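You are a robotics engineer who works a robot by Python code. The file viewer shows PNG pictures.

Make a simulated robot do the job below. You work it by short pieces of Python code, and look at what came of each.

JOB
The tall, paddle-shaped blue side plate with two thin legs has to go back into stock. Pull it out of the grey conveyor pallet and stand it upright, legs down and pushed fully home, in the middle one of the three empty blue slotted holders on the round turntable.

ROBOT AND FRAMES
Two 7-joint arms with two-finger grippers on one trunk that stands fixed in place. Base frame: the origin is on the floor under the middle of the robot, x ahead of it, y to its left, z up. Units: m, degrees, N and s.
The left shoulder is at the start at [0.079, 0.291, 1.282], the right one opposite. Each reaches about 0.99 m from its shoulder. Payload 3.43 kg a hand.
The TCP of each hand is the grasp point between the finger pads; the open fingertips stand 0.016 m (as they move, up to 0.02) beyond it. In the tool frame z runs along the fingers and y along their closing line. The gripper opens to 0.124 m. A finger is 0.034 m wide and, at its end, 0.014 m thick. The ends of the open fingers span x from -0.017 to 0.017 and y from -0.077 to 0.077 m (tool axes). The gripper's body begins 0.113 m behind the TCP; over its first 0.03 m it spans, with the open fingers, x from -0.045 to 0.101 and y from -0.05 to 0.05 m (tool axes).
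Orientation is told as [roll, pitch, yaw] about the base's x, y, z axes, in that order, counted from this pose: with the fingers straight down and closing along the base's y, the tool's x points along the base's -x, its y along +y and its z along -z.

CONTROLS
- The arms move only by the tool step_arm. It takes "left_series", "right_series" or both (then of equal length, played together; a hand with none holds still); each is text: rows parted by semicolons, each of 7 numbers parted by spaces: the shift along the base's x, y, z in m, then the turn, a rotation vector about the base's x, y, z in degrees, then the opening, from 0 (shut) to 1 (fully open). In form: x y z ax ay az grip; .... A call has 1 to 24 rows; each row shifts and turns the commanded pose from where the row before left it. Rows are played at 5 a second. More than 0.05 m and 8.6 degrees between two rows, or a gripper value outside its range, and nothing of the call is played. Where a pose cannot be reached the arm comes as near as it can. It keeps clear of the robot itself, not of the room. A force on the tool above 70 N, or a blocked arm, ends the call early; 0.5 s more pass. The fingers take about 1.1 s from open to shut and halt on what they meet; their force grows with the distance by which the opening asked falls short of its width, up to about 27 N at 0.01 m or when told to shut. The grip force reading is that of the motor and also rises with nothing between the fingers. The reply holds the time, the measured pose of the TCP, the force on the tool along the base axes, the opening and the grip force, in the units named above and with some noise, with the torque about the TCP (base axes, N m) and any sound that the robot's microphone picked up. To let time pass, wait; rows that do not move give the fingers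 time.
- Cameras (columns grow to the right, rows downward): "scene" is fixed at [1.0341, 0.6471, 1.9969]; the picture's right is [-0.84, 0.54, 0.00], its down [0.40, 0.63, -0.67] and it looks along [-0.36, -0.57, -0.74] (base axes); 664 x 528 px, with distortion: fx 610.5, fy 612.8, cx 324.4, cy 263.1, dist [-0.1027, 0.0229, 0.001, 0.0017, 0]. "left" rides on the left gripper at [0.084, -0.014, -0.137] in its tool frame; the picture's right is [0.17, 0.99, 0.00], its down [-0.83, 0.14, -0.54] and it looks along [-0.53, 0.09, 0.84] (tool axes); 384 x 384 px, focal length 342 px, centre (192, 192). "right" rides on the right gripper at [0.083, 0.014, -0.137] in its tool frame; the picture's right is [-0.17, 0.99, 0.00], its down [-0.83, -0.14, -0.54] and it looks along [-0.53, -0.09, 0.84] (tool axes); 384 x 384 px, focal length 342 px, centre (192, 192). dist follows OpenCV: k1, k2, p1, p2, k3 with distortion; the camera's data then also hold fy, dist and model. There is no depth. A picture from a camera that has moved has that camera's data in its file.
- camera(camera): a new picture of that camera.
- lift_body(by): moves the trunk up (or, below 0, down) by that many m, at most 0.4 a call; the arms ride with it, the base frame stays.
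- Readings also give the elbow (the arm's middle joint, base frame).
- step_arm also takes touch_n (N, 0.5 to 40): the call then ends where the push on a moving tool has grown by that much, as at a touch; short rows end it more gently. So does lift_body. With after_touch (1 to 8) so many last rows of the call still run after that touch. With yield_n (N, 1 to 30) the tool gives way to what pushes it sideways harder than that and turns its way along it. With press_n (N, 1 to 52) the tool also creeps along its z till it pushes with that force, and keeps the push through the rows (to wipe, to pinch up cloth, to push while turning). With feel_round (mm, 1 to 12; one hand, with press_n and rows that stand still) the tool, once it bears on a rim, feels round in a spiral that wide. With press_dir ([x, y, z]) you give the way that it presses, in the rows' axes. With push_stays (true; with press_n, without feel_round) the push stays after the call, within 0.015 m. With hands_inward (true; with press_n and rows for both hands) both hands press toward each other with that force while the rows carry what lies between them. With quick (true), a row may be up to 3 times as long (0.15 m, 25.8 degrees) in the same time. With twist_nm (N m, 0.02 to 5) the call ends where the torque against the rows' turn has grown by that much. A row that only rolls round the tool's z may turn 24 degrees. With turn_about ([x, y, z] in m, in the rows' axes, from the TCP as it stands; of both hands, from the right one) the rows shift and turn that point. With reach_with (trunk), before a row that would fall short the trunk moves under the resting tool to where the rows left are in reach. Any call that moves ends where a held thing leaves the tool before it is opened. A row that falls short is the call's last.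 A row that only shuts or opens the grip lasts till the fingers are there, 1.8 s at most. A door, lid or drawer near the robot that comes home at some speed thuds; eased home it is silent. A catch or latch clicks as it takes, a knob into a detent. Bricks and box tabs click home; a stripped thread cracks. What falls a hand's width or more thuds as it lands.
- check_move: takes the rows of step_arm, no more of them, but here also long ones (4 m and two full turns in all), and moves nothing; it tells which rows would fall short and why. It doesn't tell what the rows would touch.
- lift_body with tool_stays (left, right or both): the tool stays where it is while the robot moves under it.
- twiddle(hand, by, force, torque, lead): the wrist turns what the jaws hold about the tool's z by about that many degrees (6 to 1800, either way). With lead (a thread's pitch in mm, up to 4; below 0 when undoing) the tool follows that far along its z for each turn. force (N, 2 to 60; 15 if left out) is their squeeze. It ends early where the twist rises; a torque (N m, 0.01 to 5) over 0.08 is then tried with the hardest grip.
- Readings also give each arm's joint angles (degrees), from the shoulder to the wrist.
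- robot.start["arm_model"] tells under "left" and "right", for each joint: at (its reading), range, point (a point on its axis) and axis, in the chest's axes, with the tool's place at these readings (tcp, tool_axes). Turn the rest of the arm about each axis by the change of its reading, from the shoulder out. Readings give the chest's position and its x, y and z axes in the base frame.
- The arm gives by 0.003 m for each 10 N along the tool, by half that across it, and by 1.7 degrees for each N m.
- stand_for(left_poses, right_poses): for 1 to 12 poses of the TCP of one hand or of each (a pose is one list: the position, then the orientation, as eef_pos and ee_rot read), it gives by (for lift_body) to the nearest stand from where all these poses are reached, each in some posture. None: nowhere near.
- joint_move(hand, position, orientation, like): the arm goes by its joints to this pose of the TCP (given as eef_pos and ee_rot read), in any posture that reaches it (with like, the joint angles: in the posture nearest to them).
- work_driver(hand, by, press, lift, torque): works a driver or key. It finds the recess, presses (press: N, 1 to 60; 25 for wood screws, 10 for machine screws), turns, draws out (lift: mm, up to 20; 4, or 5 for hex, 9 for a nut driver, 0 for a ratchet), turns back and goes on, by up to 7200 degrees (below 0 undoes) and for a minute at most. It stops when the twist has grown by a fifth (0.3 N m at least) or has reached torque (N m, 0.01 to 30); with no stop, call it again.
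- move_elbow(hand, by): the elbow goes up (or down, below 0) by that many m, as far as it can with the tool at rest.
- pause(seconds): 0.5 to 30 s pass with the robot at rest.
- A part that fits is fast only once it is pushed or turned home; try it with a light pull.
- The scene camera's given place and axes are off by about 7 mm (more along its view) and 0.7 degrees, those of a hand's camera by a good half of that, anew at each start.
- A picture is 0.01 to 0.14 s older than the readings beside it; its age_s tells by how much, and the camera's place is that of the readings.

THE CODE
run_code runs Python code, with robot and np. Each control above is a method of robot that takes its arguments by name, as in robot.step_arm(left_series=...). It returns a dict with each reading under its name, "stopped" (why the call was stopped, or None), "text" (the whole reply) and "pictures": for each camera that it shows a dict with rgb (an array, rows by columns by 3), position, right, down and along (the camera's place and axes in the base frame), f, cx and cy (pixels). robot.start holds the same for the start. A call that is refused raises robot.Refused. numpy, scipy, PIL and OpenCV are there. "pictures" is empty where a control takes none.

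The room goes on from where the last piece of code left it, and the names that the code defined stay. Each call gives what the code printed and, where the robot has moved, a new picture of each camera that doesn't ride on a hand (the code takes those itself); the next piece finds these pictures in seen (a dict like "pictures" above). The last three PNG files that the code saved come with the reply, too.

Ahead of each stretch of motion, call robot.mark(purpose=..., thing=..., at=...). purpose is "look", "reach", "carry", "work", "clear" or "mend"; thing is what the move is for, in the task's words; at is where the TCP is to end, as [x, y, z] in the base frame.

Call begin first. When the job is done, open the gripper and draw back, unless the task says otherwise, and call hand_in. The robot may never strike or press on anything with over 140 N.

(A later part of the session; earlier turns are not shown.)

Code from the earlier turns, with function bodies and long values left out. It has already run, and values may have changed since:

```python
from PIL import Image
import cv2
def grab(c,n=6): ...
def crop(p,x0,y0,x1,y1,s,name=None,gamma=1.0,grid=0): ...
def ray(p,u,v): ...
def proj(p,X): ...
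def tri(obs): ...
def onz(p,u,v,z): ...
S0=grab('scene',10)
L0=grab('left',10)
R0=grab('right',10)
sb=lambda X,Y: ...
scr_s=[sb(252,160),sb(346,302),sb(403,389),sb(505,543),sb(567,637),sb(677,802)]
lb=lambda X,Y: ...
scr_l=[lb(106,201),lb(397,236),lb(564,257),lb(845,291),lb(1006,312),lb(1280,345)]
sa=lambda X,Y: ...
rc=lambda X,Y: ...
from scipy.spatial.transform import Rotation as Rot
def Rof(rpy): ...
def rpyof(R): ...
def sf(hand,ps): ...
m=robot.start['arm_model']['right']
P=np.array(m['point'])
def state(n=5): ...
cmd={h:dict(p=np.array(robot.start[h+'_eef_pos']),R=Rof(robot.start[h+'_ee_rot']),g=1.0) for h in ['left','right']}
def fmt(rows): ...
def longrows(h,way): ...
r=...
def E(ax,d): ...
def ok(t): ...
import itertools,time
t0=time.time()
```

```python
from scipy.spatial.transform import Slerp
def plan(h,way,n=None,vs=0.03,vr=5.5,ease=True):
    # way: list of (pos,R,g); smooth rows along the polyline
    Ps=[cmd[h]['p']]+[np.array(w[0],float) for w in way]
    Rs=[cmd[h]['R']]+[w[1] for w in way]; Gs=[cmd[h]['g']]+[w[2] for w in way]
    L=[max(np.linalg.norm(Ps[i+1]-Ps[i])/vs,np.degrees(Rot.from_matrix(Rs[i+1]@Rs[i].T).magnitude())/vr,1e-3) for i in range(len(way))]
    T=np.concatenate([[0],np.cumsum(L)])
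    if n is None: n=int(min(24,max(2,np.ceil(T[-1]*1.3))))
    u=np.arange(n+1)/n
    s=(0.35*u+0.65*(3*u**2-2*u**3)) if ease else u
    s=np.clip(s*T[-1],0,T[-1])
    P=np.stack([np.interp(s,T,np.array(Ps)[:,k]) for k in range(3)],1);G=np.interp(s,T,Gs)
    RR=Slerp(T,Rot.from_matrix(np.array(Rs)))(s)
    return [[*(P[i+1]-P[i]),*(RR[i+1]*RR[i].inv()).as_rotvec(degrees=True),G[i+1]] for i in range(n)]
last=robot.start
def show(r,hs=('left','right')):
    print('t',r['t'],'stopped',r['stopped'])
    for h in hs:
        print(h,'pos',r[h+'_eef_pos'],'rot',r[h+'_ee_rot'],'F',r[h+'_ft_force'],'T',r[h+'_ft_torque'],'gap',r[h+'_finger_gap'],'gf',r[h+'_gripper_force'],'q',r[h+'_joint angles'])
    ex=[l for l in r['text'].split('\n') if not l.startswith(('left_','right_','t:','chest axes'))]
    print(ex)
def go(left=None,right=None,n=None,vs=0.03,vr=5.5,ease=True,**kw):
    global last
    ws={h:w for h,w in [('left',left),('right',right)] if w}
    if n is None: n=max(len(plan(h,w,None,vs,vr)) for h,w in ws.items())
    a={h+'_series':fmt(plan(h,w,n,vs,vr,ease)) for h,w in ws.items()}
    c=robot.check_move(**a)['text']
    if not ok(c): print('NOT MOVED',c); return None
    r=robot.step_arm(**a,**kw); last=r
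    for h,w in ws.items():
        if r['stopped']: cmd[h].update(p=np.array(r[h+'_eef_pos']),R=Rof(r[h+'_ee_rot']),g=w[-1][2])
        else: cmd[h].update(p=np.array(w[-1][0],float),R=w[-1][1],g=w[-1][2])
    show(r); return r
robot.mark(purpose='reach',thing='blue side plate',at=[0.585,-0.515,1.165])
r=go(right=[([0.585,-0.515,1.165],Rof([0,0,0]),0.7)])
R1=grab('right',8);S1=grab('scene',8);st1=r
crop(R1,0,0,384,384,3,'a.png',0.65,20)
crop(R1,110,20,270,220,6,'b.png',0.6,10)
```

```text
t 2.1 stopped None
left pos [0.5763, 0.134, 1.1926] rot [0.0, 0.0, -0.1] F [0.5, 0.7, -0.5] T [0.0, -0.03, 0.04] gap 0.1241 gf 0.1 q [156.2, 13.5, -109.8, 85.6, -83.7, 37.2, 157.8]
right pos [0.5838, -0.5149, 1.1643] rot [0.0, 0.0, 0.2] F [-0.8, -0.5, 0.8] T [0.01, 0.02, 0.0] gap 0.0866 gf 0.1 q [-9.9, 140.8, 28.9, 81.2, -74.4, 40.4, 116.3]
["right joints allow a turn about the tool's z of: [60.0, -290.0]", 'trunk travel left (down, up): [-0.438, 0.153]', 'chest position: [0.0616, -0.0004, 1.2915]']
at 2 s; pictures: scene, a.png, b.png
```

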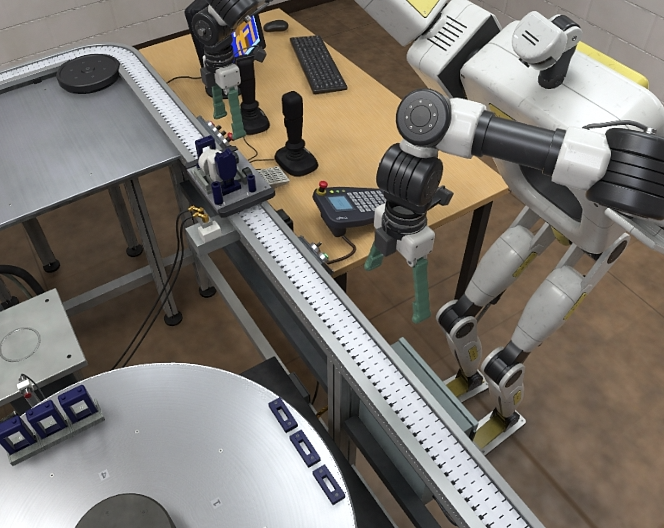

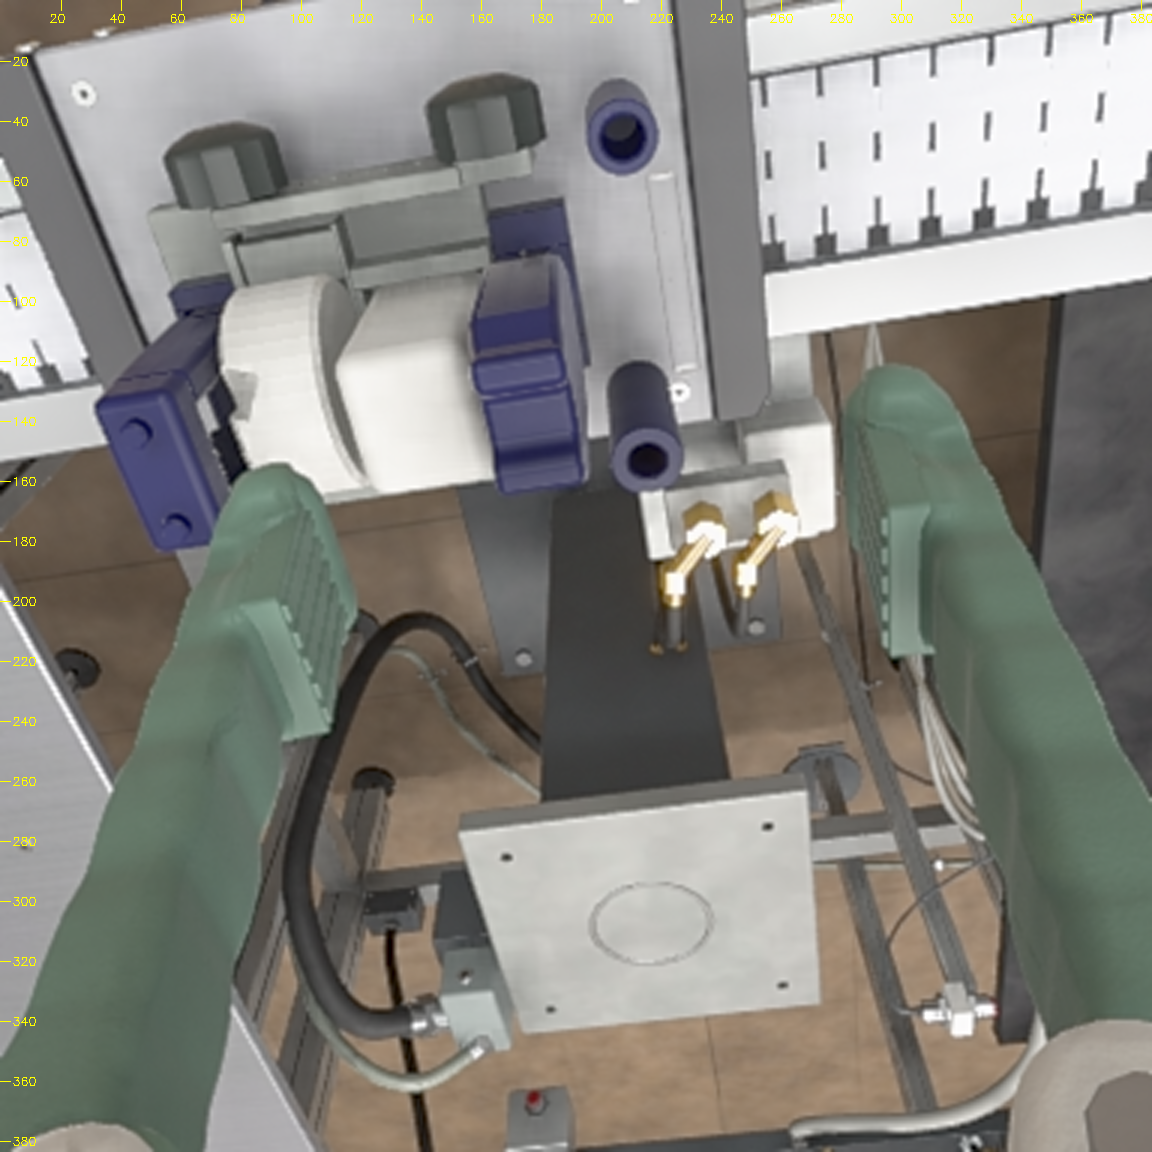

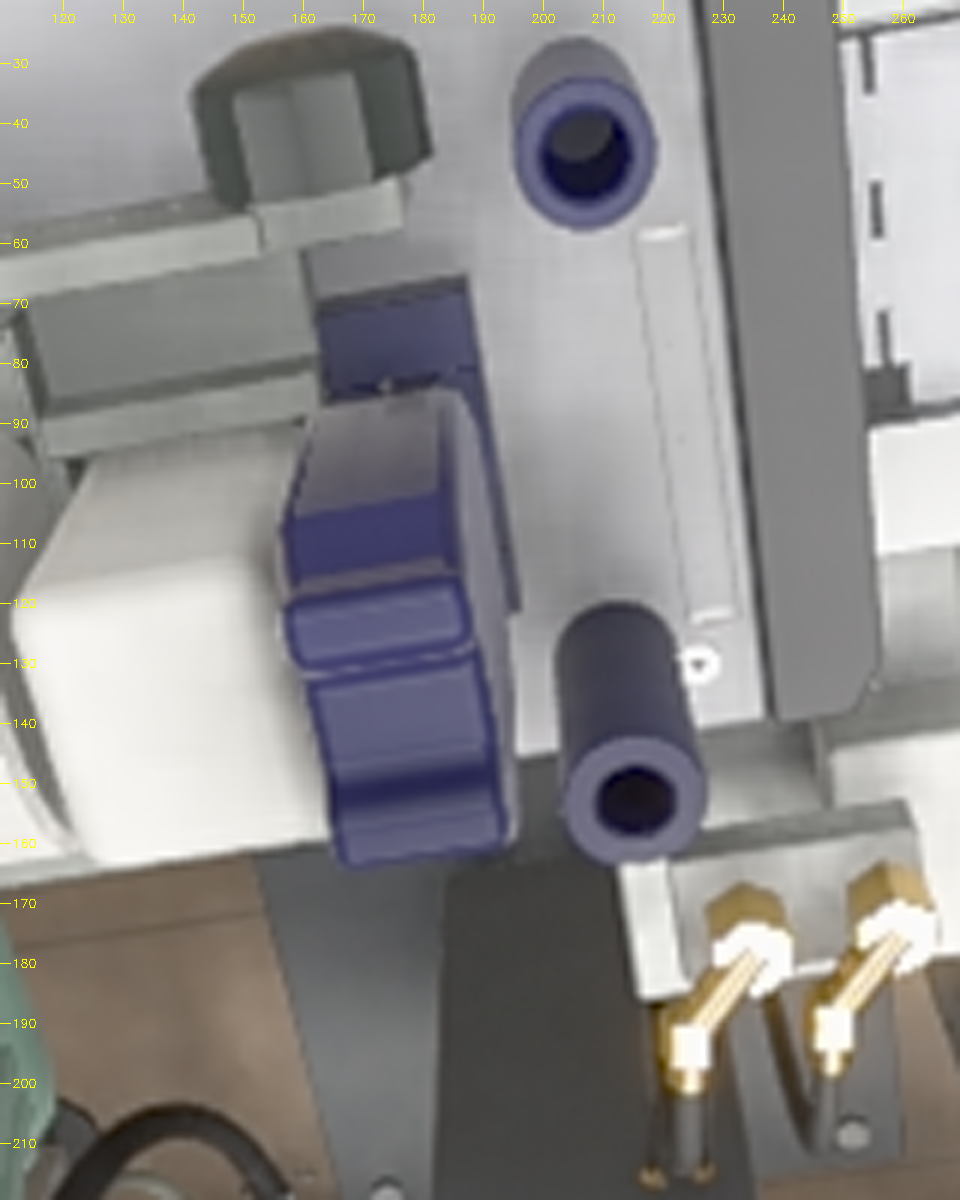

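```python
r1=lambda X,Y:(110+X/6-.5,20+Y/6-.5)
for n,a,b in [('tube far',r1(636,800),rc(521,970)),('tube near',r1(585,152),rc(358,333)),('holder near top',r1(468,290),rc(362,452)),('mark1',r1(660,233),rc(555,395)),('screw',r1(698,664),rc(699,825)),('plate top a',r1(497,762),rc(170,945)),('plate top b',r1(478,660),rc(125,845)),('plate top c',r1(505,843),rc(182,1030)),('top d',r1(458,580),rc(70,783)),('shoulder',r1(445,495),rc(88,690)),('low side',r1(447,390),rc(232,570))]:
    print(n,tri([(R1,*a),(R0,*b)]))
crop(R1,140,70,215,175,10,'a.png',0.55,5)
crop(R0,0,75,80,180,10,'b.png',0.5,5)
crop(S1,195,140,250,200,17,'c.png',0.5,5)
```

```text
tube far (array([ 0.6463, -0.5022,  1.0041]), [0.0005, 0.0005])
tube near (array([ 0.5525, -0.4966,  0.9889]), [0.0005, 0.0005])
holder near top (array([ 0.5755, -0.5177,  0.9546]), [0.0003, 0.0003])
mark1 (array([ 0.5729, -0.4858,  0.9501]), [0.0004, 0.0004])
screw (array([ 0.6497, -0.4878,  0.9456]), [0.0006, 0.0006])
plate top a (array([ 0.6094, -0.5186,  1.0627]), [0.0006, 0.0006])
plate top b (array([ 0.5956, -0.5187,  1.062 ]), [0.0004, 0.0004])
plate top c (array([ 0.6188, -0.5191,  1.0677]), [0.001, 0.001])
top d (array([ 0.5846, -0.5191,  1.0659]), [0.0011, 0.0011])
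shoulder (array([ 0.5779, -0.5198,  1.0524]), [0.0007, 0.0007])
low side (array([ 0.5781, -0.5206,  1.004 ]), [0.0006, 0.0006])
at 2 s; pictures: a.png, b.png, c.png
```

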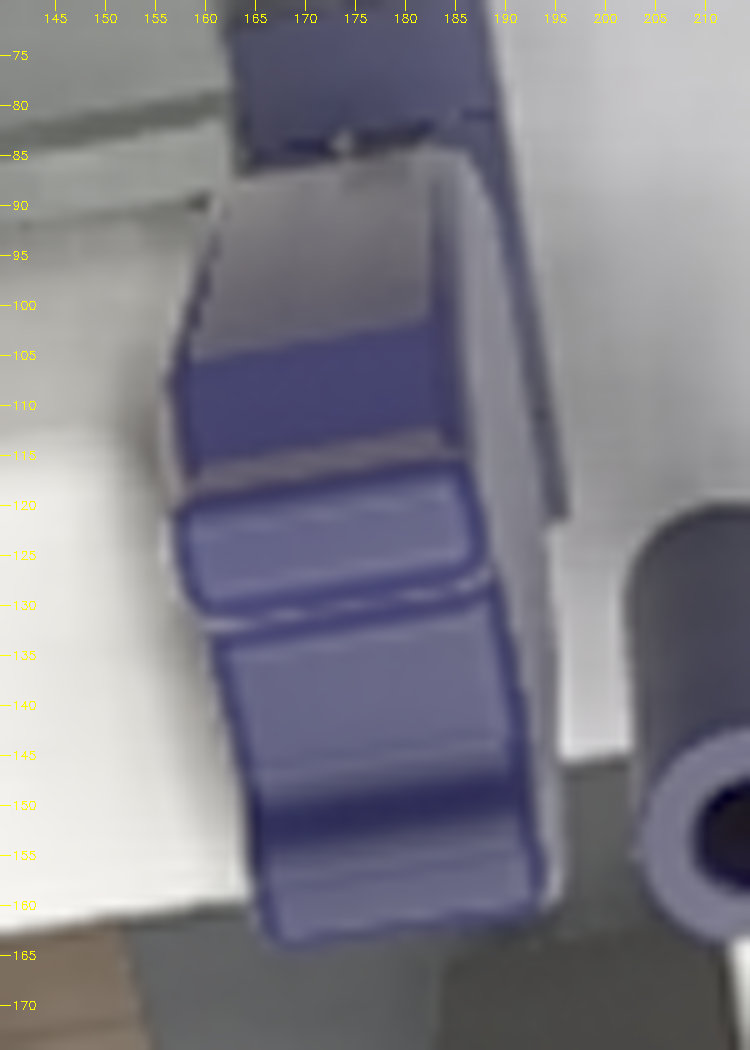

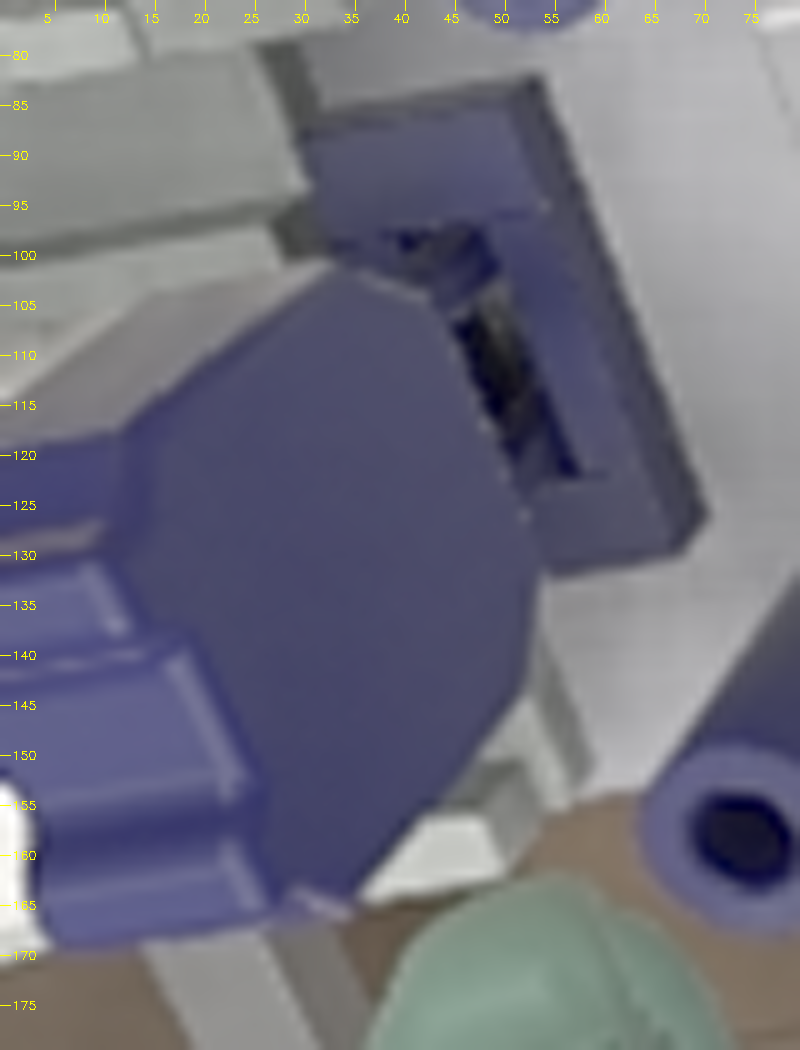

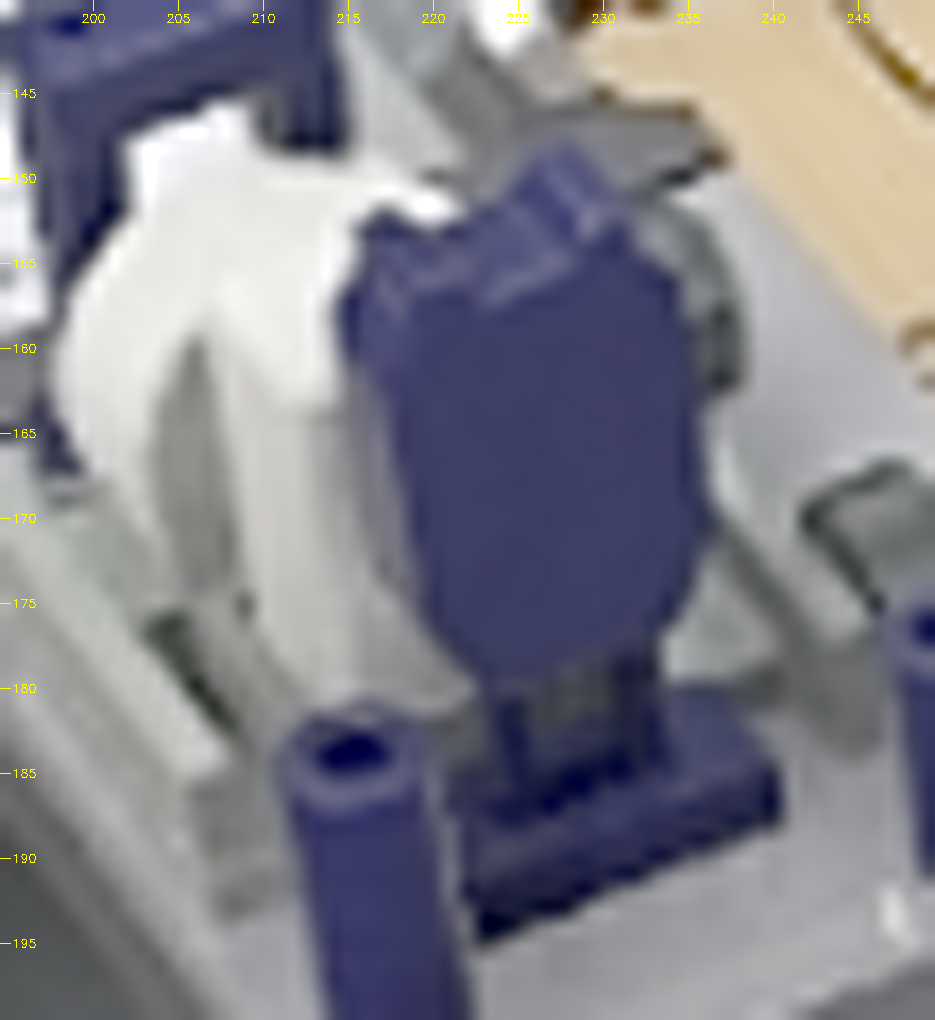

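```python
from scipy.optimize import least_squares
def adj(p,x):
    # x: shift (3, cam axes) and rotvec (3, cam axes)
    A=np.stack([p['right'],p['down'],p['along']],1)
    U,_,V=np.linalg.svd(A);A=U@V
    q=dict(p);q['position']=p['position']+A@x[:3];B=A@Rot.from_rotvec(x[3:6]).as_matrix()
    q['right'],q['down'],q['along']=B.T
    return q
for p,c in [(S0,0),(S1,0),(L0,1),(R0,2),(R1,2)]: p['id']=c
pts={}
for i,(a,b) in enumerate(zip(scr_s,scr_l)): pts['s%d'%i]=[(S0,*a),(L0,*b)]
pts['tubef']=[(S0,*sa(370,650)),(R1,*r1(636,800)),(R0,*rc(521,970))]
pts['tuben']=[(S0,*sa(790,562)),(R1,*r1(585,152)),(R0,*rc(358,333))]
pts['mark1']=[(S0,*sa(750,765)),(R1,*r1(660,233)),(R0,*rc(555,395))]
def blob(p,u,v,r=3,sign=-1):
    g=p['rgb'].mean(2)
    for it in range(3):
        x,y=int(round(u)),int(round(v));w=g[y-r:y+r+1,x-r:x+r+1]
        bg=np.median(np.r_[w[0],w[-1],w[:,0],w[:,-1]]);w=sign*(w-bg);w=np.clip(w-0.25*w.max(),0,None)
        yy,xx=np.mgrid[y-r:y+r+1,x-r:x+r+1];u,v=(w*xx).sum()/w.sum(),(w*yy).sum()/w.sum()
    return (p,u,v)
pts['h1']=[blob(S0,46.5,300),blob(R0,112.5,279.5),blob(R1,168.3,285.2)]
pts['h2']=[blob(S0,68.5,356),blob(R0,193,269.3),blob(R1,255.5,275)]
pts['h3']=[blob(R0,132.3,328),blob(R1,183,336)]
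pts['h4']=[blob(R0,205,319.6),blob(R1,260.4,328)]
pts['t1']=[blob(S0,220.3,450.3,2),blob(L0,152.3,305.5,4,1)]
pts['t2']=[blob(S0,136.6,431,2),blob(L0,80,341.3,4,1)]
def BA(extra=None):
    names=list(pts);X0=np.array([tri(pts[n])[0] for n in names])
    sig=np.array([[.007,.007,.012]+[np.radians(.7)]*3,[.004,.004,.006]+[np.radians(.4)]*3,[.004,.004,.006]+[np.radians(.4)]*3])
    def f(x):
        C=x[:18].reshape(3,6);X=dict(zip(names,x[18:].reshape(-1,3)));res=[(C/sig).ravel()];cache={}
        for n in names:
            for p,u,v in pts[n]:
                if id(p) not in cache: cache[id(p)]=adj(p,C[p['id']])
                res.append((proj(cache[id(p)],X[n])-[u+.5*(p['id']>0),v+.5*(p['id']>0)])/.4)
        res.append([(X['s%d'%i][2]-X['s0'][2])/.0002 for i in range(1,6)]);res.append([(X['h%d'%i][2]-X['h1'][2])/.0005 for i in (2,3,4)]+[(X['t1'][2]-X['t2'][2])/.0003])
        if extra: res.append(extra(C,X))
        return np.concatenate(res)
    s=least_squares(f,np.r_[np.zeros(18),X0.ravel()],x_scale=.01)
    cov=np.linalg.inv(s.jac.T@s.jac);sd=np.sqrt(np.diag(cov))
    C=s.x[:18].reshape(3,6);print('cost',s.cost,'max res',np.abs(s.fun).max());print(np.c_[C[:,:3]*1000,np.degrees(C[:,3:])].round(2))
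    X=dict(zip(names,s.x[18:].reshape(-1,3)))
    for n,d in zip(names,sd[18:].reshape(-1,3)): print(n,X[n],(d*1000).round(1))
    return C,X
C,X=BA()
def cal(p):
    q=adj(p,C[p['id']])
    if p['id']>0: q['cx']-=.5;q['cy']-=.5
    return q
def rect(p,o,a,b,ra,rb,res=0.0002,gamma=.55,step=.01):
    A=np.arange(ra[0],ra[1],res*np.sign(ra[1]-ra[0]));B=np.arange(rb[0],rb[1],res*np.sign(rb[1]-rb[0]))
    P=np.array(o)+A[None,:,None]*np.array(a)+B[:,None,None]*np.array(b)
    uv=proj(p,P).astype(np.float32)
    im=cv2.remap((255*(p['rgb']/255)**gamma).astype(np.float32),uv[...,0],uv[...,1],cv2.INTER_CUBIC)
    im=np.ascontiguousarray(np.clip(im,0,255).astype(np.uint8))
    ia=[(int(np.argmin(abs(A-v))),v) for v in np.arange(np.ceil(A.min()/step)*step,A.max(),step)]
    ib=[(int(np.argmin(abs(B-v))),v) for v in np.arange(np.ceil(B.min()/step)*step,B.max(),step)]
    for i,v in ia: cv2.putText(im,'%.0f'%(v*1000),(i-14,12),0,.4,(255,0,0),1)
    for j,v in ib: cv2.putText(im,'%.0f'%(v*1000),(2,j+4),0,.4,(255,0,0),1)
    for i,_ in ia:
        for j,_ in ib: cv2.circle(im,(i,j),1,(255,80,0),-1)
    return im
Image.fromarray(np.hstack([rect(cal(p),[0,-.5175,0],[1,0,0],[0,0,1],(.555,.655),(1.09,.93)) for p in (R0,S1)])).save('a.png')
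Image.fromarray(np.hstack([rect(cal(p),[0,0,1.045],[0,1,0],[1,0,0],(-.62,-.49),(.55,.66),gamma=1.5) for p in (R1,S1)])).save('b.png')
```

```text
cost 3.1757158330341344 max res 0.9747528515684822
[[-4.49  1.08 11.7   0.18 -0.41  0.31]
 [ 0.81 -0.71 -2.89 -0.1  -0.19  0.06]
 [ 0.67  0.54 -0.69  0.29  0.18  0.35]]
s0 [0.8141 0.1053 0.9863] [3.9 4.  6.6]
s1 [0.814  0.1547 0.9863] [3.9 3.9 6.6]
s2 [0.8141 0.1836 0.9863] [4.  3.9 6.6]
s3 [0.814  0.233  0.9863] [4.  3.8 6.6]
s4 [0.8142 0.2618 0.9863] [4.1 3.9 6.6]
s5 [0.8141 0.3111 0.9863] [4.2 4.  6.6]
tubef [ 0.6459 -0.4996  1.0034] [4.1 3.7 4.7]
tuben [ 0.5517 -0.4936  0.9882] [4.1 3.6 4.7]
mark1 [ 0.5721 -0.4825  0.9493] [4.2 3.7 4.8]
h1 [ 1.1382 -0.6632  0.7012] [5.6 4.9 6.6]
h2 [ 1.1392 -0.4454  0.7012] [5.6 4.5 6.6]
h3 [ 1.3461 -0.6639  0.7012] [6.8 5.1 6.6]
h4 [ 1.3474 -0.4458  0.7012] [7.1 4.8 6.6]
t1 [0.9423 0.1294 0.9731] [4.4 4.3 7.1]
t2 [1.0569 0.0149 0.9731] [5.  5.1 7.1]
at 2 s; pictures: a.png, b.png
```

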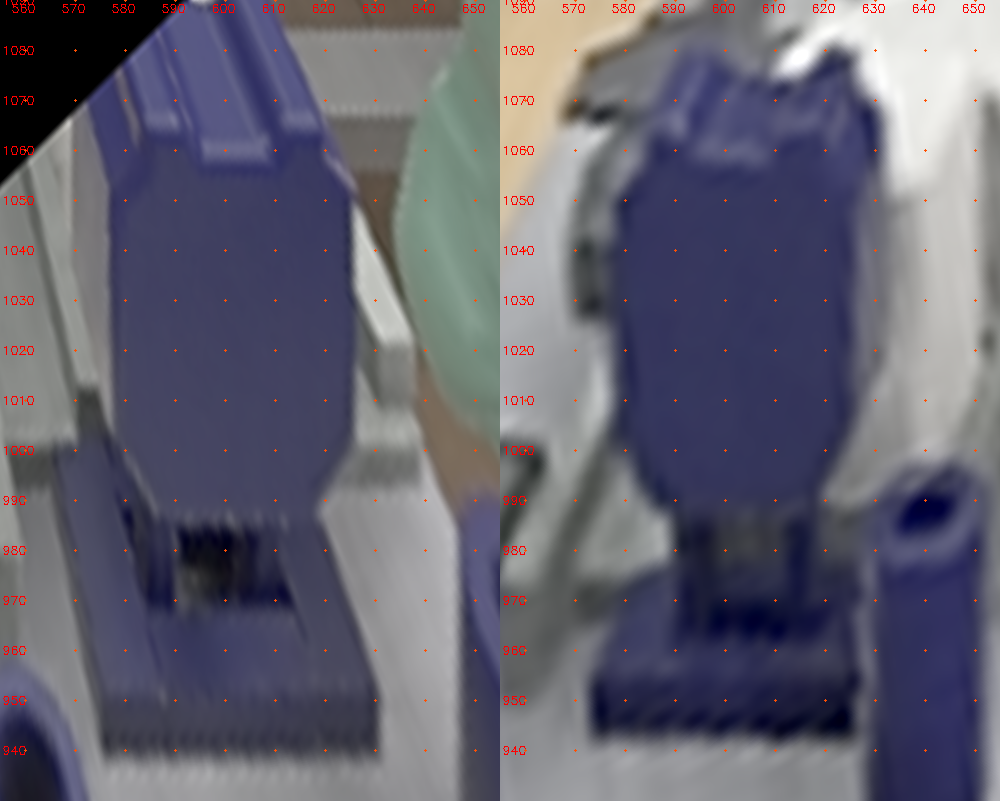

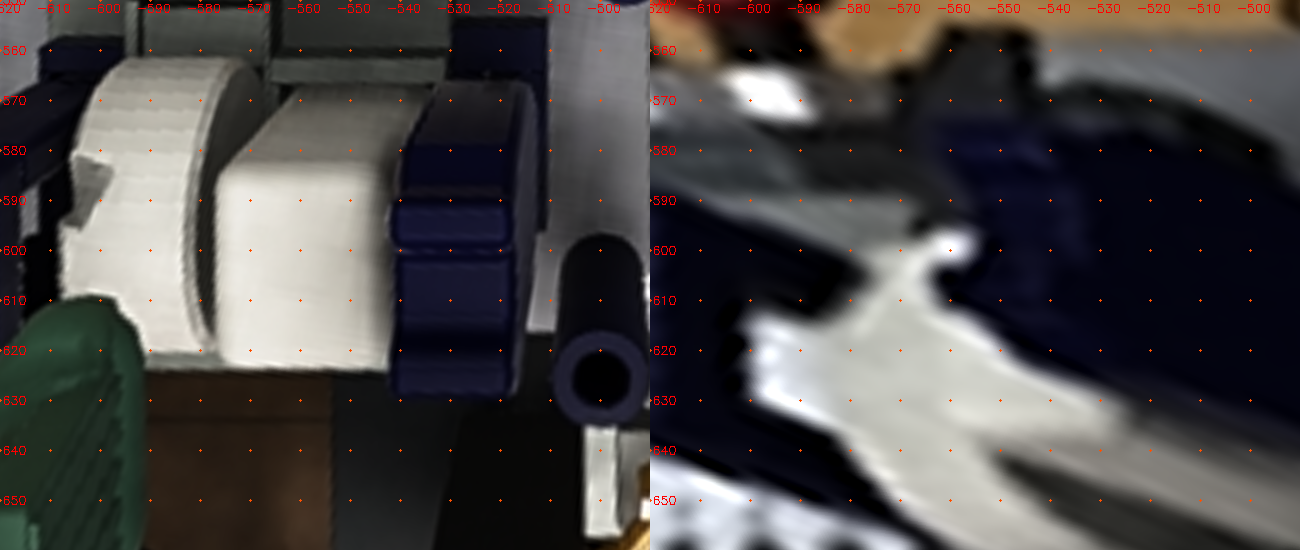

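```python
Image.fromarray(np.hstack([crop(R1,60,145,130,255,9,None,.8,10),crop(R1,270,115,340,225,9,None,.8,10)])).save('a.png')
Image.fromarray(np.hstack([crop(R0,25,155,95,265,9,None,.8,10),crop(R0,312,112,382,222,9,None,.8,10)])).save('b.png')
Image.fromarray(np.hstack([crop(L0,5,115,75,225,9,None,.7,10),crop(L0,292,155,362,265,9,None,.7,10)])).save('c.png')
```

```text
at 2 s; pictures: a.png, b.png, c.png
```

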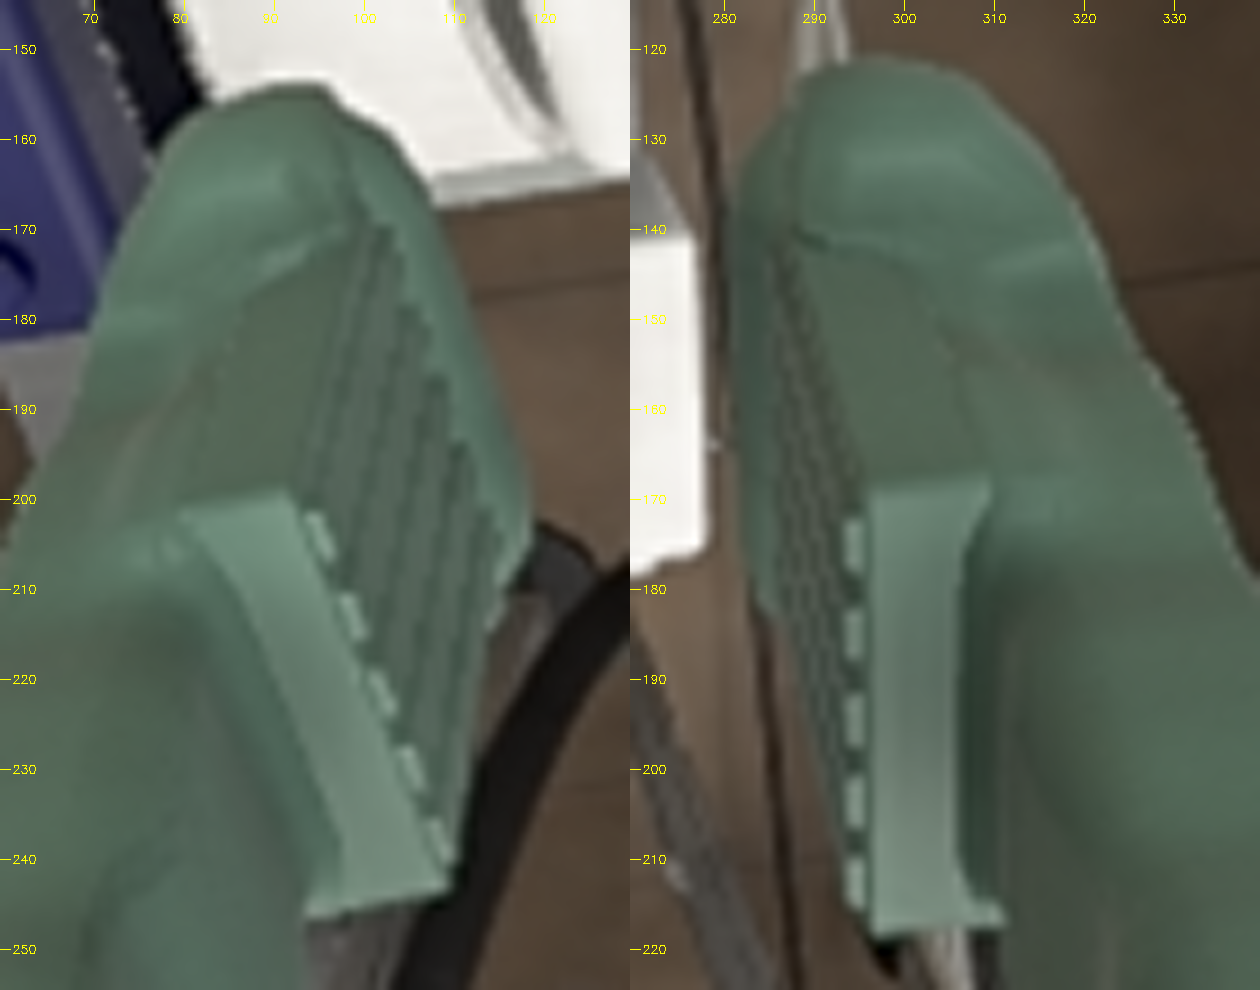

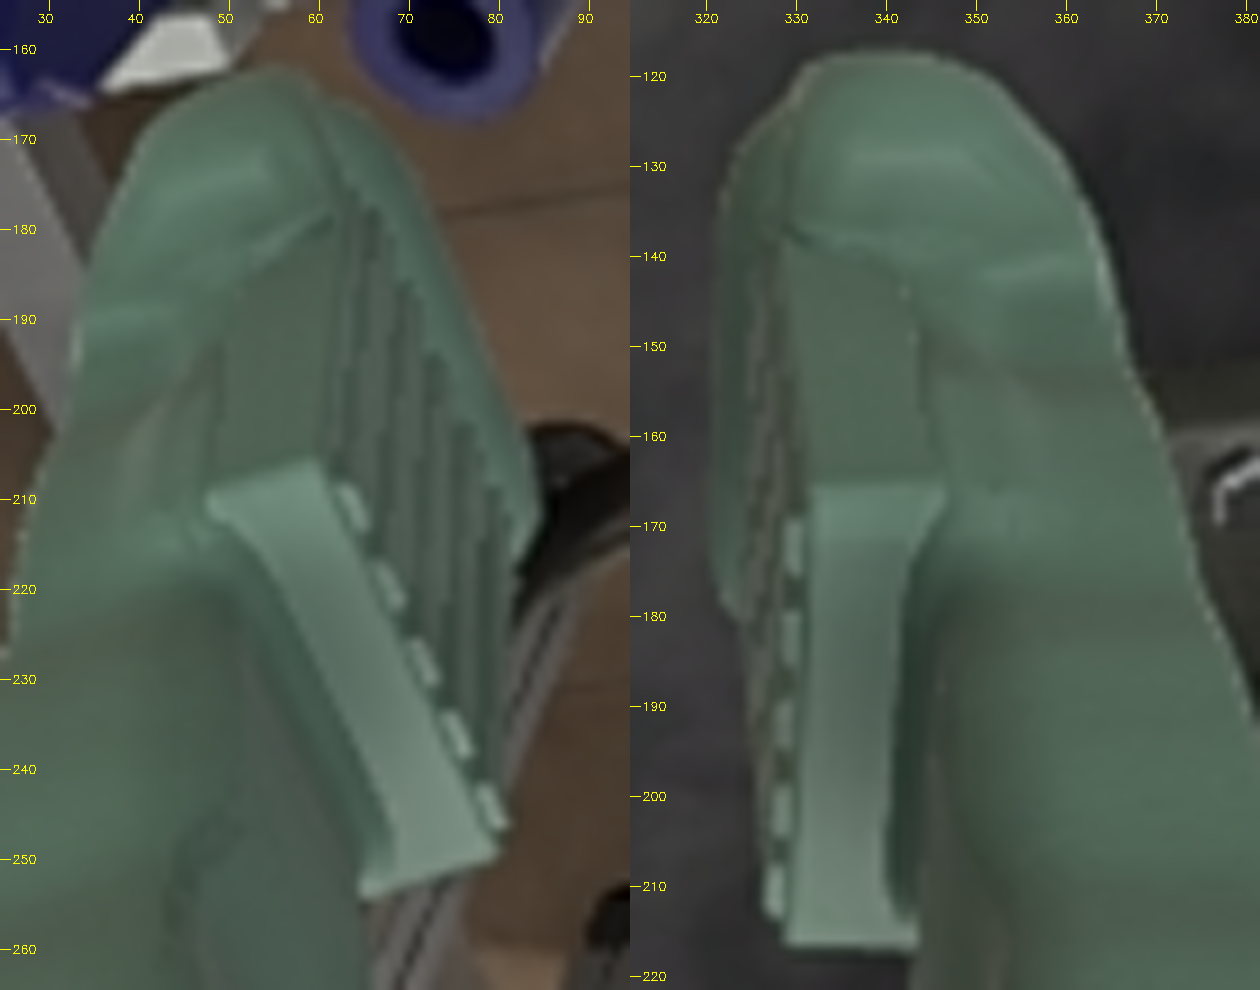

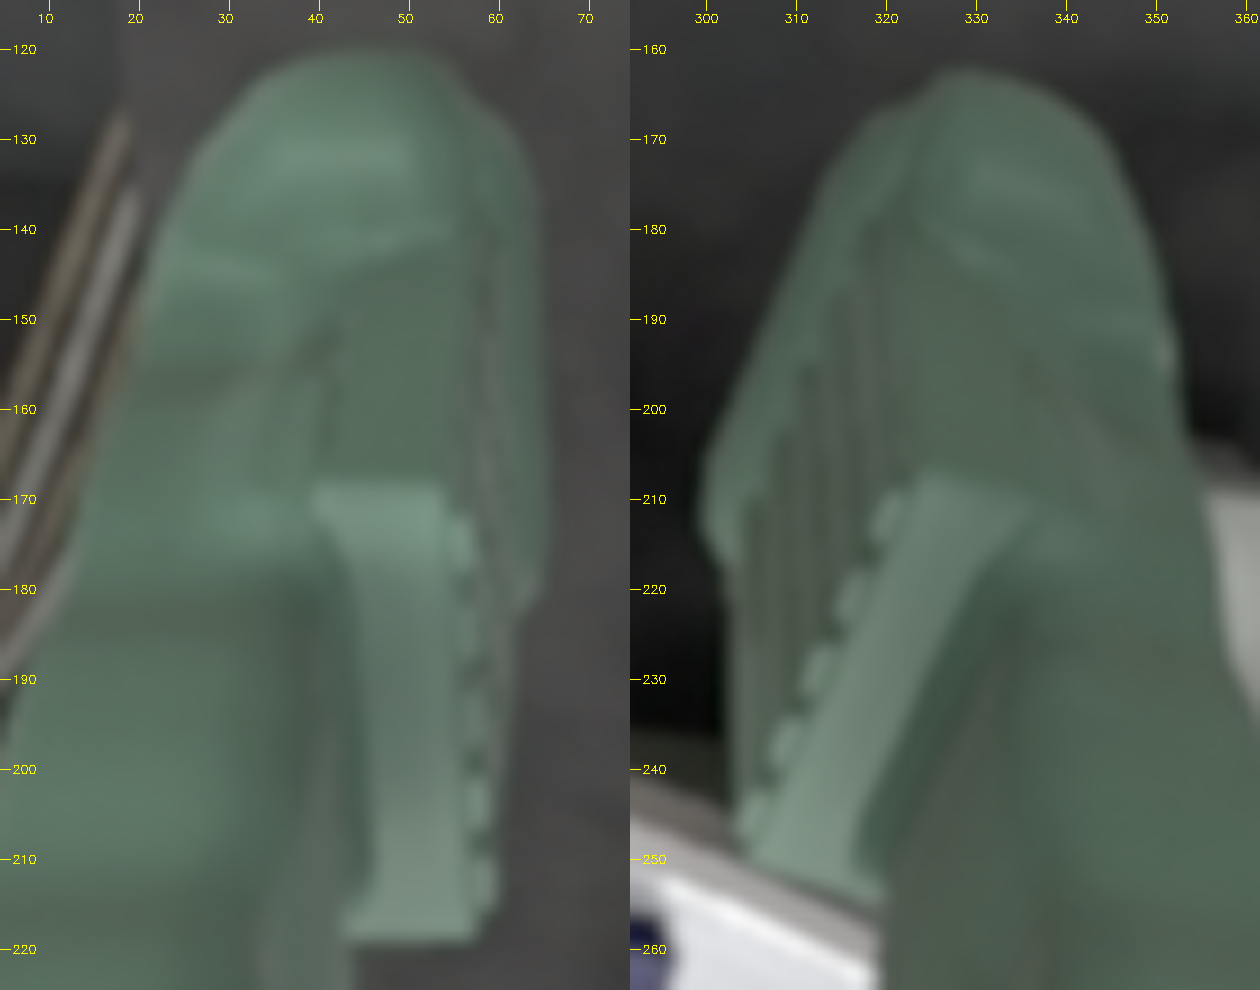

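```python
def fp(o1,o2,A,B): return [np.array(o1)+np.array(A)/9, np.array(o2)+(np.array(B)-[630,0])/9]
s0=robot.start
fing=[(R1,st1,'right',fp((60,145),(270,115),[(320,537),(382,692),(440,840),(287,490),(450,890)],[(853,542),(855,718),(855,885),(871,490),(872,935)]),1),
(R0,s0,'right',fp((25,155),(312,112),[(353,506),(423,662),(492,806),(317,460),(500,853)],[(794,545),(786,725),(774,895),(813,486),(786,945)]),0),
(L0,s0,'left',fp((5,115),(292,155),[(460,540),(472,718),(487,885),(443,484),(476,940)],[(887,515),(820,668),(752,813),(922,468),(745,858)]),0)]
def intool(p,st,h):
    R=Rof(st[h+'_ee_rot']);q=dict(p);q['position']=R.T@(p['position']-st[h+'_eef_pos'])
    for k in ['right','down','along']: q[k]=R.T@p[k]
    return q
for p,st,h,_,_ in fing:
    q=intool(p,st,h);print(q['position'],q['right'],q['down'],q['along'])
def BA(verbose=True):
    names=list(pts);X0=np.array([tri(pts[n])[0] for n in names])
    sig=np.array([[.007,.007,.012]+[np.radians(.7)]*3,[.004,.004,.006]+[np.radians(.4)]*3,[.004,.004,.006]+[np.radians(.4)]*3])
    def f(x):
        C=x[:18].reshape(3,6);F=x[18:24];X=dict(zip(names,x[24:].reshape(-1,3)));res=[(C/sig).ravel()];cache={}
        for n in names:
            for p,u,v in pts[n]:
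                if id(p) not in cache: cache[id(p)]=adj(p,C[p['id']])
                res.append((proj(cache[id(p)],X[n])-[u+.5*(p['id']>0),v+.5*(p['id']>0)])/.5)
        res.append([(X['s%d'%i][2]-X['s0'][2])/.0002 for i in range(1,6)]);res.append([(X['h%d'%i][2]-X['h1'][2])/.0005 for i in (2,3,4)]+[(X['t1'][2]-X['t2'][2])/.0003])
        a,b,e,e2=F[:4]
        for p,st,h,uv,k in fing:
            q=adj(intool(p,st,h),C[p['id']]);g=st[h+'_finger_gap']/2;z=F[4+k]
            for s,U in zip((-1,1),uv):
                P=np.array([[a,s*(g+e),z],[0,s*(g+e),z],[-a,s*(g+e),z],[b,s*(g+e2),z],[-b,s*(g+e2),z]])
                res.append(((proj(q,P)-U)/.6).ravel())
        res.append([(e-.0005)/.0007])
        return np.concatenate(res)
    s=least_squares(f,np.r_[np.zeros(18),.009,.012,.0005,.001,-.016,-.014,X0.ravel()],x_scale=.01)
    sd=np.sqrt(np.diag(np.linalg.inv(s.jac.T@s.jac)))
    C=s.x[:18].reshape(3,6);print('cost',s.cost,'max res',np.abs(s.fun).max());print(np.c_[C[:,:3]*1000,np.degrees(C[:,3:])].round(2),s.x[18:24])
    X=dict(zip(names,s.x[24:].reshape(-1,3)))
    if verbose:
        for n,d in zip(names,sd[24:].reshape(-1,3)): print(n,X[n],(d*1000).round(1))
    return C,X
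C,X=BA()
Image.fromarray(np.hstack([rect(cal(p),[0,-.5165,0],[1,0,0],[0,0,1],(.555,.655),(1.09,.93)) for p in (R0,S1)])).save('a.png')
Image.fromarray(np.hstack([rect(cal(p),[0,0,1.066],[0,1,0],[1,0,0],(-.555,-.5),(.565,.635),res=.0001) for p in (R1,R0)])).save('b.png')
```

```text
[ 0.0835  0.0144 -0.1349] [-0.1663  0.986   0.0003] [-0.8314 -0.1401 -0.5376] [-0.53   -0.0897  0.8432]
[ 0.0839  0.0137 -0.1358] [-0.1671  0.9859  0.0011] [-0.8317 -0.1404 -0.5371] [-0.5295 -0.0908  0.8436]
[ 0.0822 -0.0153 -0.1368] [ 0.1672  0.9859 -0.0011] [-0.8298  0.1401 -0.5402] [-0.5325  0.0912  0.8415]
cost 175.32185586809555 max res 11.30231197612499
[[  0.73  -5.54   3.77   0.42   0.19  -0.04]
 [  2.5  -16.18 -21.45   0.52   0.02   0.17]
 [ -4.09 -12.28 -19.     0.61   0.56   0.12]] [0.012  0.0157 0.0084 0.0093 0.0055 0.0068]
s0 [0.793  0.104  0.9837] [2.4 1.5 4.9]
s1 [0.7929 0.1543 0.9837] [2.5 1.4 4.9]
s2 [0.7931 0.1837 0.9837] [2.5 1.5 4.9]
s3 [0.7931 0.2339 0.9837] [2.6 1.7 4.9]
s4 [0.7933 0.2632 0.9837] [2.6 1.8 4.9]
s5 [0.7932 0.3134 0.9837] [2.7 2.1 4.9]
tubef [ 0.6242 -0.4987  1.0097] [1.3 0.6 3.9]
tuben [ 0.5295 -0.4932  0.9951] [1.1 0.5 3.9]
mark1 [ 0.5497 -0.4818  0.9561] [1.3 0.7 4. ]
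h1 [ 1.1153 -0.6573  0.7058] [3.  2.8 4.9]
h2 [ 1.1163 -0.4396  0.7058] [3.2 2.4 4.9]
h3 [ 1.3221 -0.6562  0.7058] [4.7 3.2 4.9]
h4 [ 1.3231 -0.4385  0.7058] [4.7 2.9 4.9]
t1 [0.9231 0.1284 0.9685] [3.1 1.8 5.2]
t2 [1.0386 0.0125 0.9684] [3.5 2.3 5.2]
at 2 s; pictures: a.png, b.png
```

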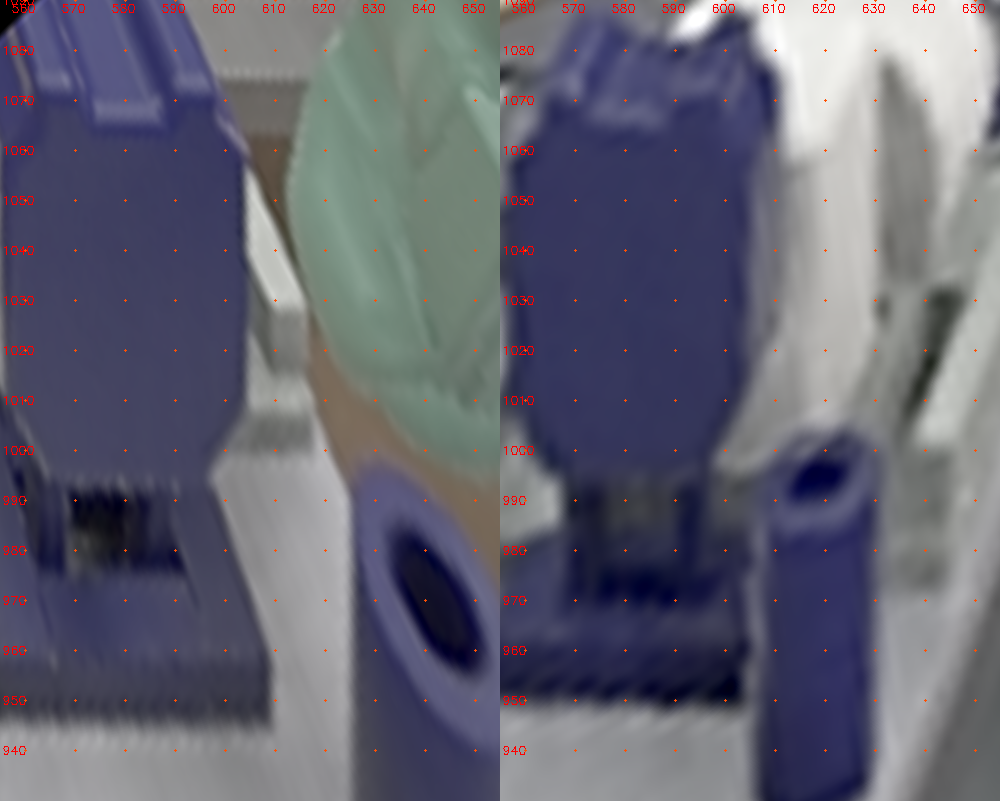

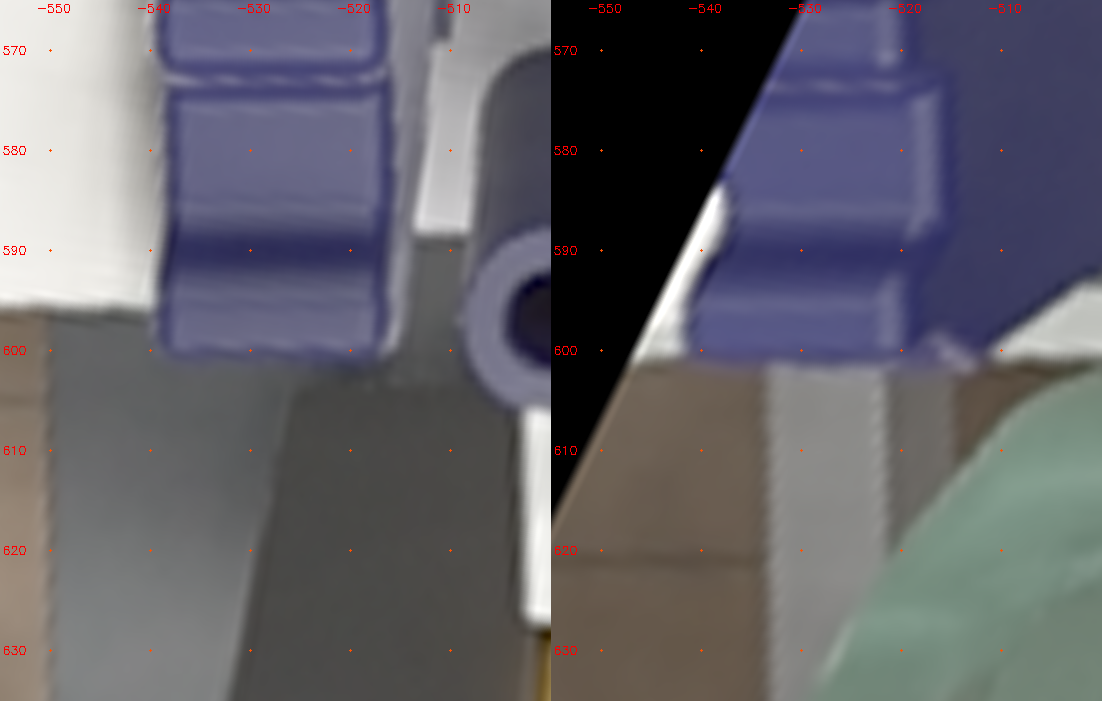

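```python
for p,st,h,uv,k in fing:
    q=intool(p,st,h);g=st[h+'_finger_gap']/2
    print(h,g)
    for i in range(5):
        out=[]
        for s,U in zip((-1,1),uv):
            o,d=ray(q,*U[i]);out.append(((o+d*(s*(g+.0005+.0005*(i>2))-o[1])/d[1])*1000).round(1))
        print(*out)
    print('tcp px',proj(q,[0,0,0]),proj(q,[[.017,g,.016],[-.017,g,.016],[0,g,.016],[0,g,0]]).round(0).tolist())
```

```text
right 0.0433
[  3.4 -43.8  -6.6] [  9.3  43.8 -15.4]
[ -6.8 -43.8  -6.4] [ -0.1  43.8 -15.5]
[-17.1 -43.8  -6.3] [-10.   43.8 -15.2]
[  6.7 -44.3  -7.1] [ 12.6  44.3 -16.6]
[-20.6 -44.3  -6.4] [-12.2  44.3 -16.4]
tcp px [191.4244 189.5898] [[277.0, 128.0], [279.0, 189.0], [278.0, 160.0], [285.0, 176.0]]
right 0.062
[  0.2 -62.5  -3.4] [-1.  62.5 -0.7]
[-10.4 -62.5  -3.5] [-11.7  62.5  -1. ]
[-21.2 -62.5  -3.2] [-23.   62.5  -0.6]
[  3.6 -63.   -3.9] [ 2.7 63.  -1.5]
[-24.3 -63.   -3.6] [-25.9  63.   -1.4]
tcp px [193.4697 189.3396] [[319.0, 122.0], [317.0, 183.0], [318.0, 154.0], [329.0, 170.0]]
left 0.06205
[ -3.3 -62.6  -3.7] [-3.7 62.6 -2.9]
[-14.3 -62.6  -3.3] [-14.1  62.6  -3.2]
[-25.9 -62.6  -2.3] [-25.   62.6  -3.1]
[  0.1 -63.   -4.2] [-0.2 63.  -3.2]
[-29.2 -63.   -3. ] [-27.9  63.   -3.6]
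tcp px [194.6328 184.4039] [[323.0, 157.0], [300.0, 211.0], [311.0, 185.0], [320.0, 203.0]]
at 2 s; pictures: none, as the robot has not moved
```

```python
def BA(verbose=True):
    names=list(pts);X0=np.array([tri(pts[n])[0] for n in names])
    sig=np.array([[.005,.005,.009]+[np.radians(.5)]*3,[.003,.003,.005]+[np.radians(.3)]*3,[.003,.003,.005]+[np.radians(.3)]*3])
    def f(x):
        C=x[:18].reshape(3,6);F=x[18:23];X=dict(zip(names,x[23:].reshape(-1,3)));res=[(C/sig).ravel()];cache={}
        for n in names:
            for p,u,v in pts[n]:
                if id(p) not in cache: cache[id(p)]=adj(p,C[p['id']])
                res.append((proj(cache[id(p)],X[n])-[u+.5*(p['id']>0),v+.5*(p['id']>0)])/.5)
        res.append([(X['s%d'%i][2]-X['s0'][2])/.0002 for i in range(1,6)]);res.append([(X['h%d'%i][2]-X['h1'][2])/.0005 for i in (2,3,4)]+[(X['t1'][2]-X['t2'][2])/.0003])
        a,b,e,e2,z=F
        for p,st,h,uv,k in fing[1:]:
            q=adj(intool(p,st,h),C[p['id']]);g=st[h+'_finger_gap']/2
            for s,U in zip((-1,1),uv):
                P=np.array([[a,s*(g+e),z],[0,s*(g+e),z],[-a,s*(g+e),z],[b,s*(g+e2),z],[-b,s*(g+e2),z]])
                res.append(((proj(q,P)-U)/1.).ravel())
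        return np.concatenate(res)
    s=least_squares(f,np.r_[np.zeros(18),.009,.012,-.006,-.006,-.016,X0.ravel()],x_scale=.01)
    sd=np.sqrt(np.diag(np.linalg.inv(s.jac.T@s.jac)))
    C=s.x[:18].reshape(3,6);print('cost',s.cost,'max res',np.abs(s.fun).max());print(np.c_[C[:,:3]*1000,np.degrees(C[:,3:])].round(2),s.x[18:23])
    X=dict(zip(names,s.x[23:].reshape(-1,3)))
    if verbose:
        for n,d in zip(names,sd[23:].reshape(-1,3)): print(n,X[n],(d*1000).round(1))
    return C,X
C,X=BA()
tipuv=[fp((60,145),(270,115),[(350,225)],[(800,237)]),fp((25,155),(312,112),[(335,215)],[(790,235)])]
for (p,st,h,uv,k),tp in zip(fing,tipuv):
    q=cal(intool(p,st,h))
    for U,T in zip(uv,tp):
        out=[]
        for u in (U[3],T[0]):
            o,d=ray(q,*(u-.5));out.append(((o+d*(.0125-o[0])/d[0])*1000).round(1))
        print(st[h+'_finger_gap'],*out,np.degrees(np.arctan2(*(out[1]-out[0])[1:])))
Image.fromarray(np.hstack([rect(cal(p),[0,-.5175,0],[1,0,0],[0,0,1],(.555,.655),(1.09,.93)) for p in (R0,S1)])).save('a.png')
Image.fromarray(np.hstack([rect(cal(p),[0,0,1.066],[0,1,0],[1,0,0],(-.555,-.5),(.565,.635),res=.0001) for p in (R1,R0)])).save('b.png')
Image.fromarray(np.hstack([rect(cal(p),[0,0,1.028],[0,1,0],[1,0,0],(-.62,-.49),(.55,.66),gamma=1.5) for p in (R1,S1)])).save('c.png')
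```

```text
cost 7.9379508908720915 max res 1.0126907995172572
[[-2.29  2.95  3.48  0.33 -0.46  0.2 ]
 [ 3.01 -2.55 -3.18 -0.14 -0.25  0.11]
 [-1.58  1.53 -2.15  0.3   0.16  0.21]] [ 0.0096  0.0126 -0.0063 -0.0057 -0.0191]
s0 [0.8134 0.1064 0.9849] [3.1 1.4 4.1]
s1 [0.8132 0.1561 0.9849] [3.1 1.4 4.1]
s2 [0.8133 0.1851 0.9849] [3.1 1.4 4.1]
s3 [0.8132 0.2347 0.9849] [3.1 1.5 4.1]
s4 [0.8133 0.2636 0.9849] [3.2 1.7 4.1]
s5 [0.8132 0.3132 0.9849] [3.2 1.9 4.1]
tubef [ 0.6456 -0.5021  1.005 ] [2.8 0.8 3.3]
tuben [ 0.5513 -0.4962  0.9902] [2.7 0.7 3.4]
mark1 [ 0.5717 -0.4852  0.951 ] [2.8 0.9 3.5]
h1 [ 1.1409 -0.6662  0.7002] [4.  2.9 4.3]
h2 [ 1.1413 -0.4473  0.7002] [4.1 2.5 4.3]
h3 [ 1.3496 -0.6665  0.7002] [5.4 3.3 4.3]
h4 [ 1.35   -0.4474  0.7002] [5.5 2.9 4.3]
t1 [0.9426 0.1305 0.971 ] [3.4 1.7 4.4]
t2 [1.0581 0.0153 0.971 ] [3.8 2.2 4.4]
0.0866 [ 12.5 -41.5 -17.6] [ 12.5 -44.8   9.3] -6.993904954154582
0.0866 [ 12.5  43.5 -17.8] [12.5 46.8  8.4] 7.17884045661322
0.124 [ 12.5 -56.3 -19.1] [ 12.5 -63.9   6.2] -16.72001862739547
0.124 [ 12.5  56.4 -19.2] [12.5 63.7  5.4] 16.528148723114494
at 2 s; pictures: a.png, b.png, c.png
```

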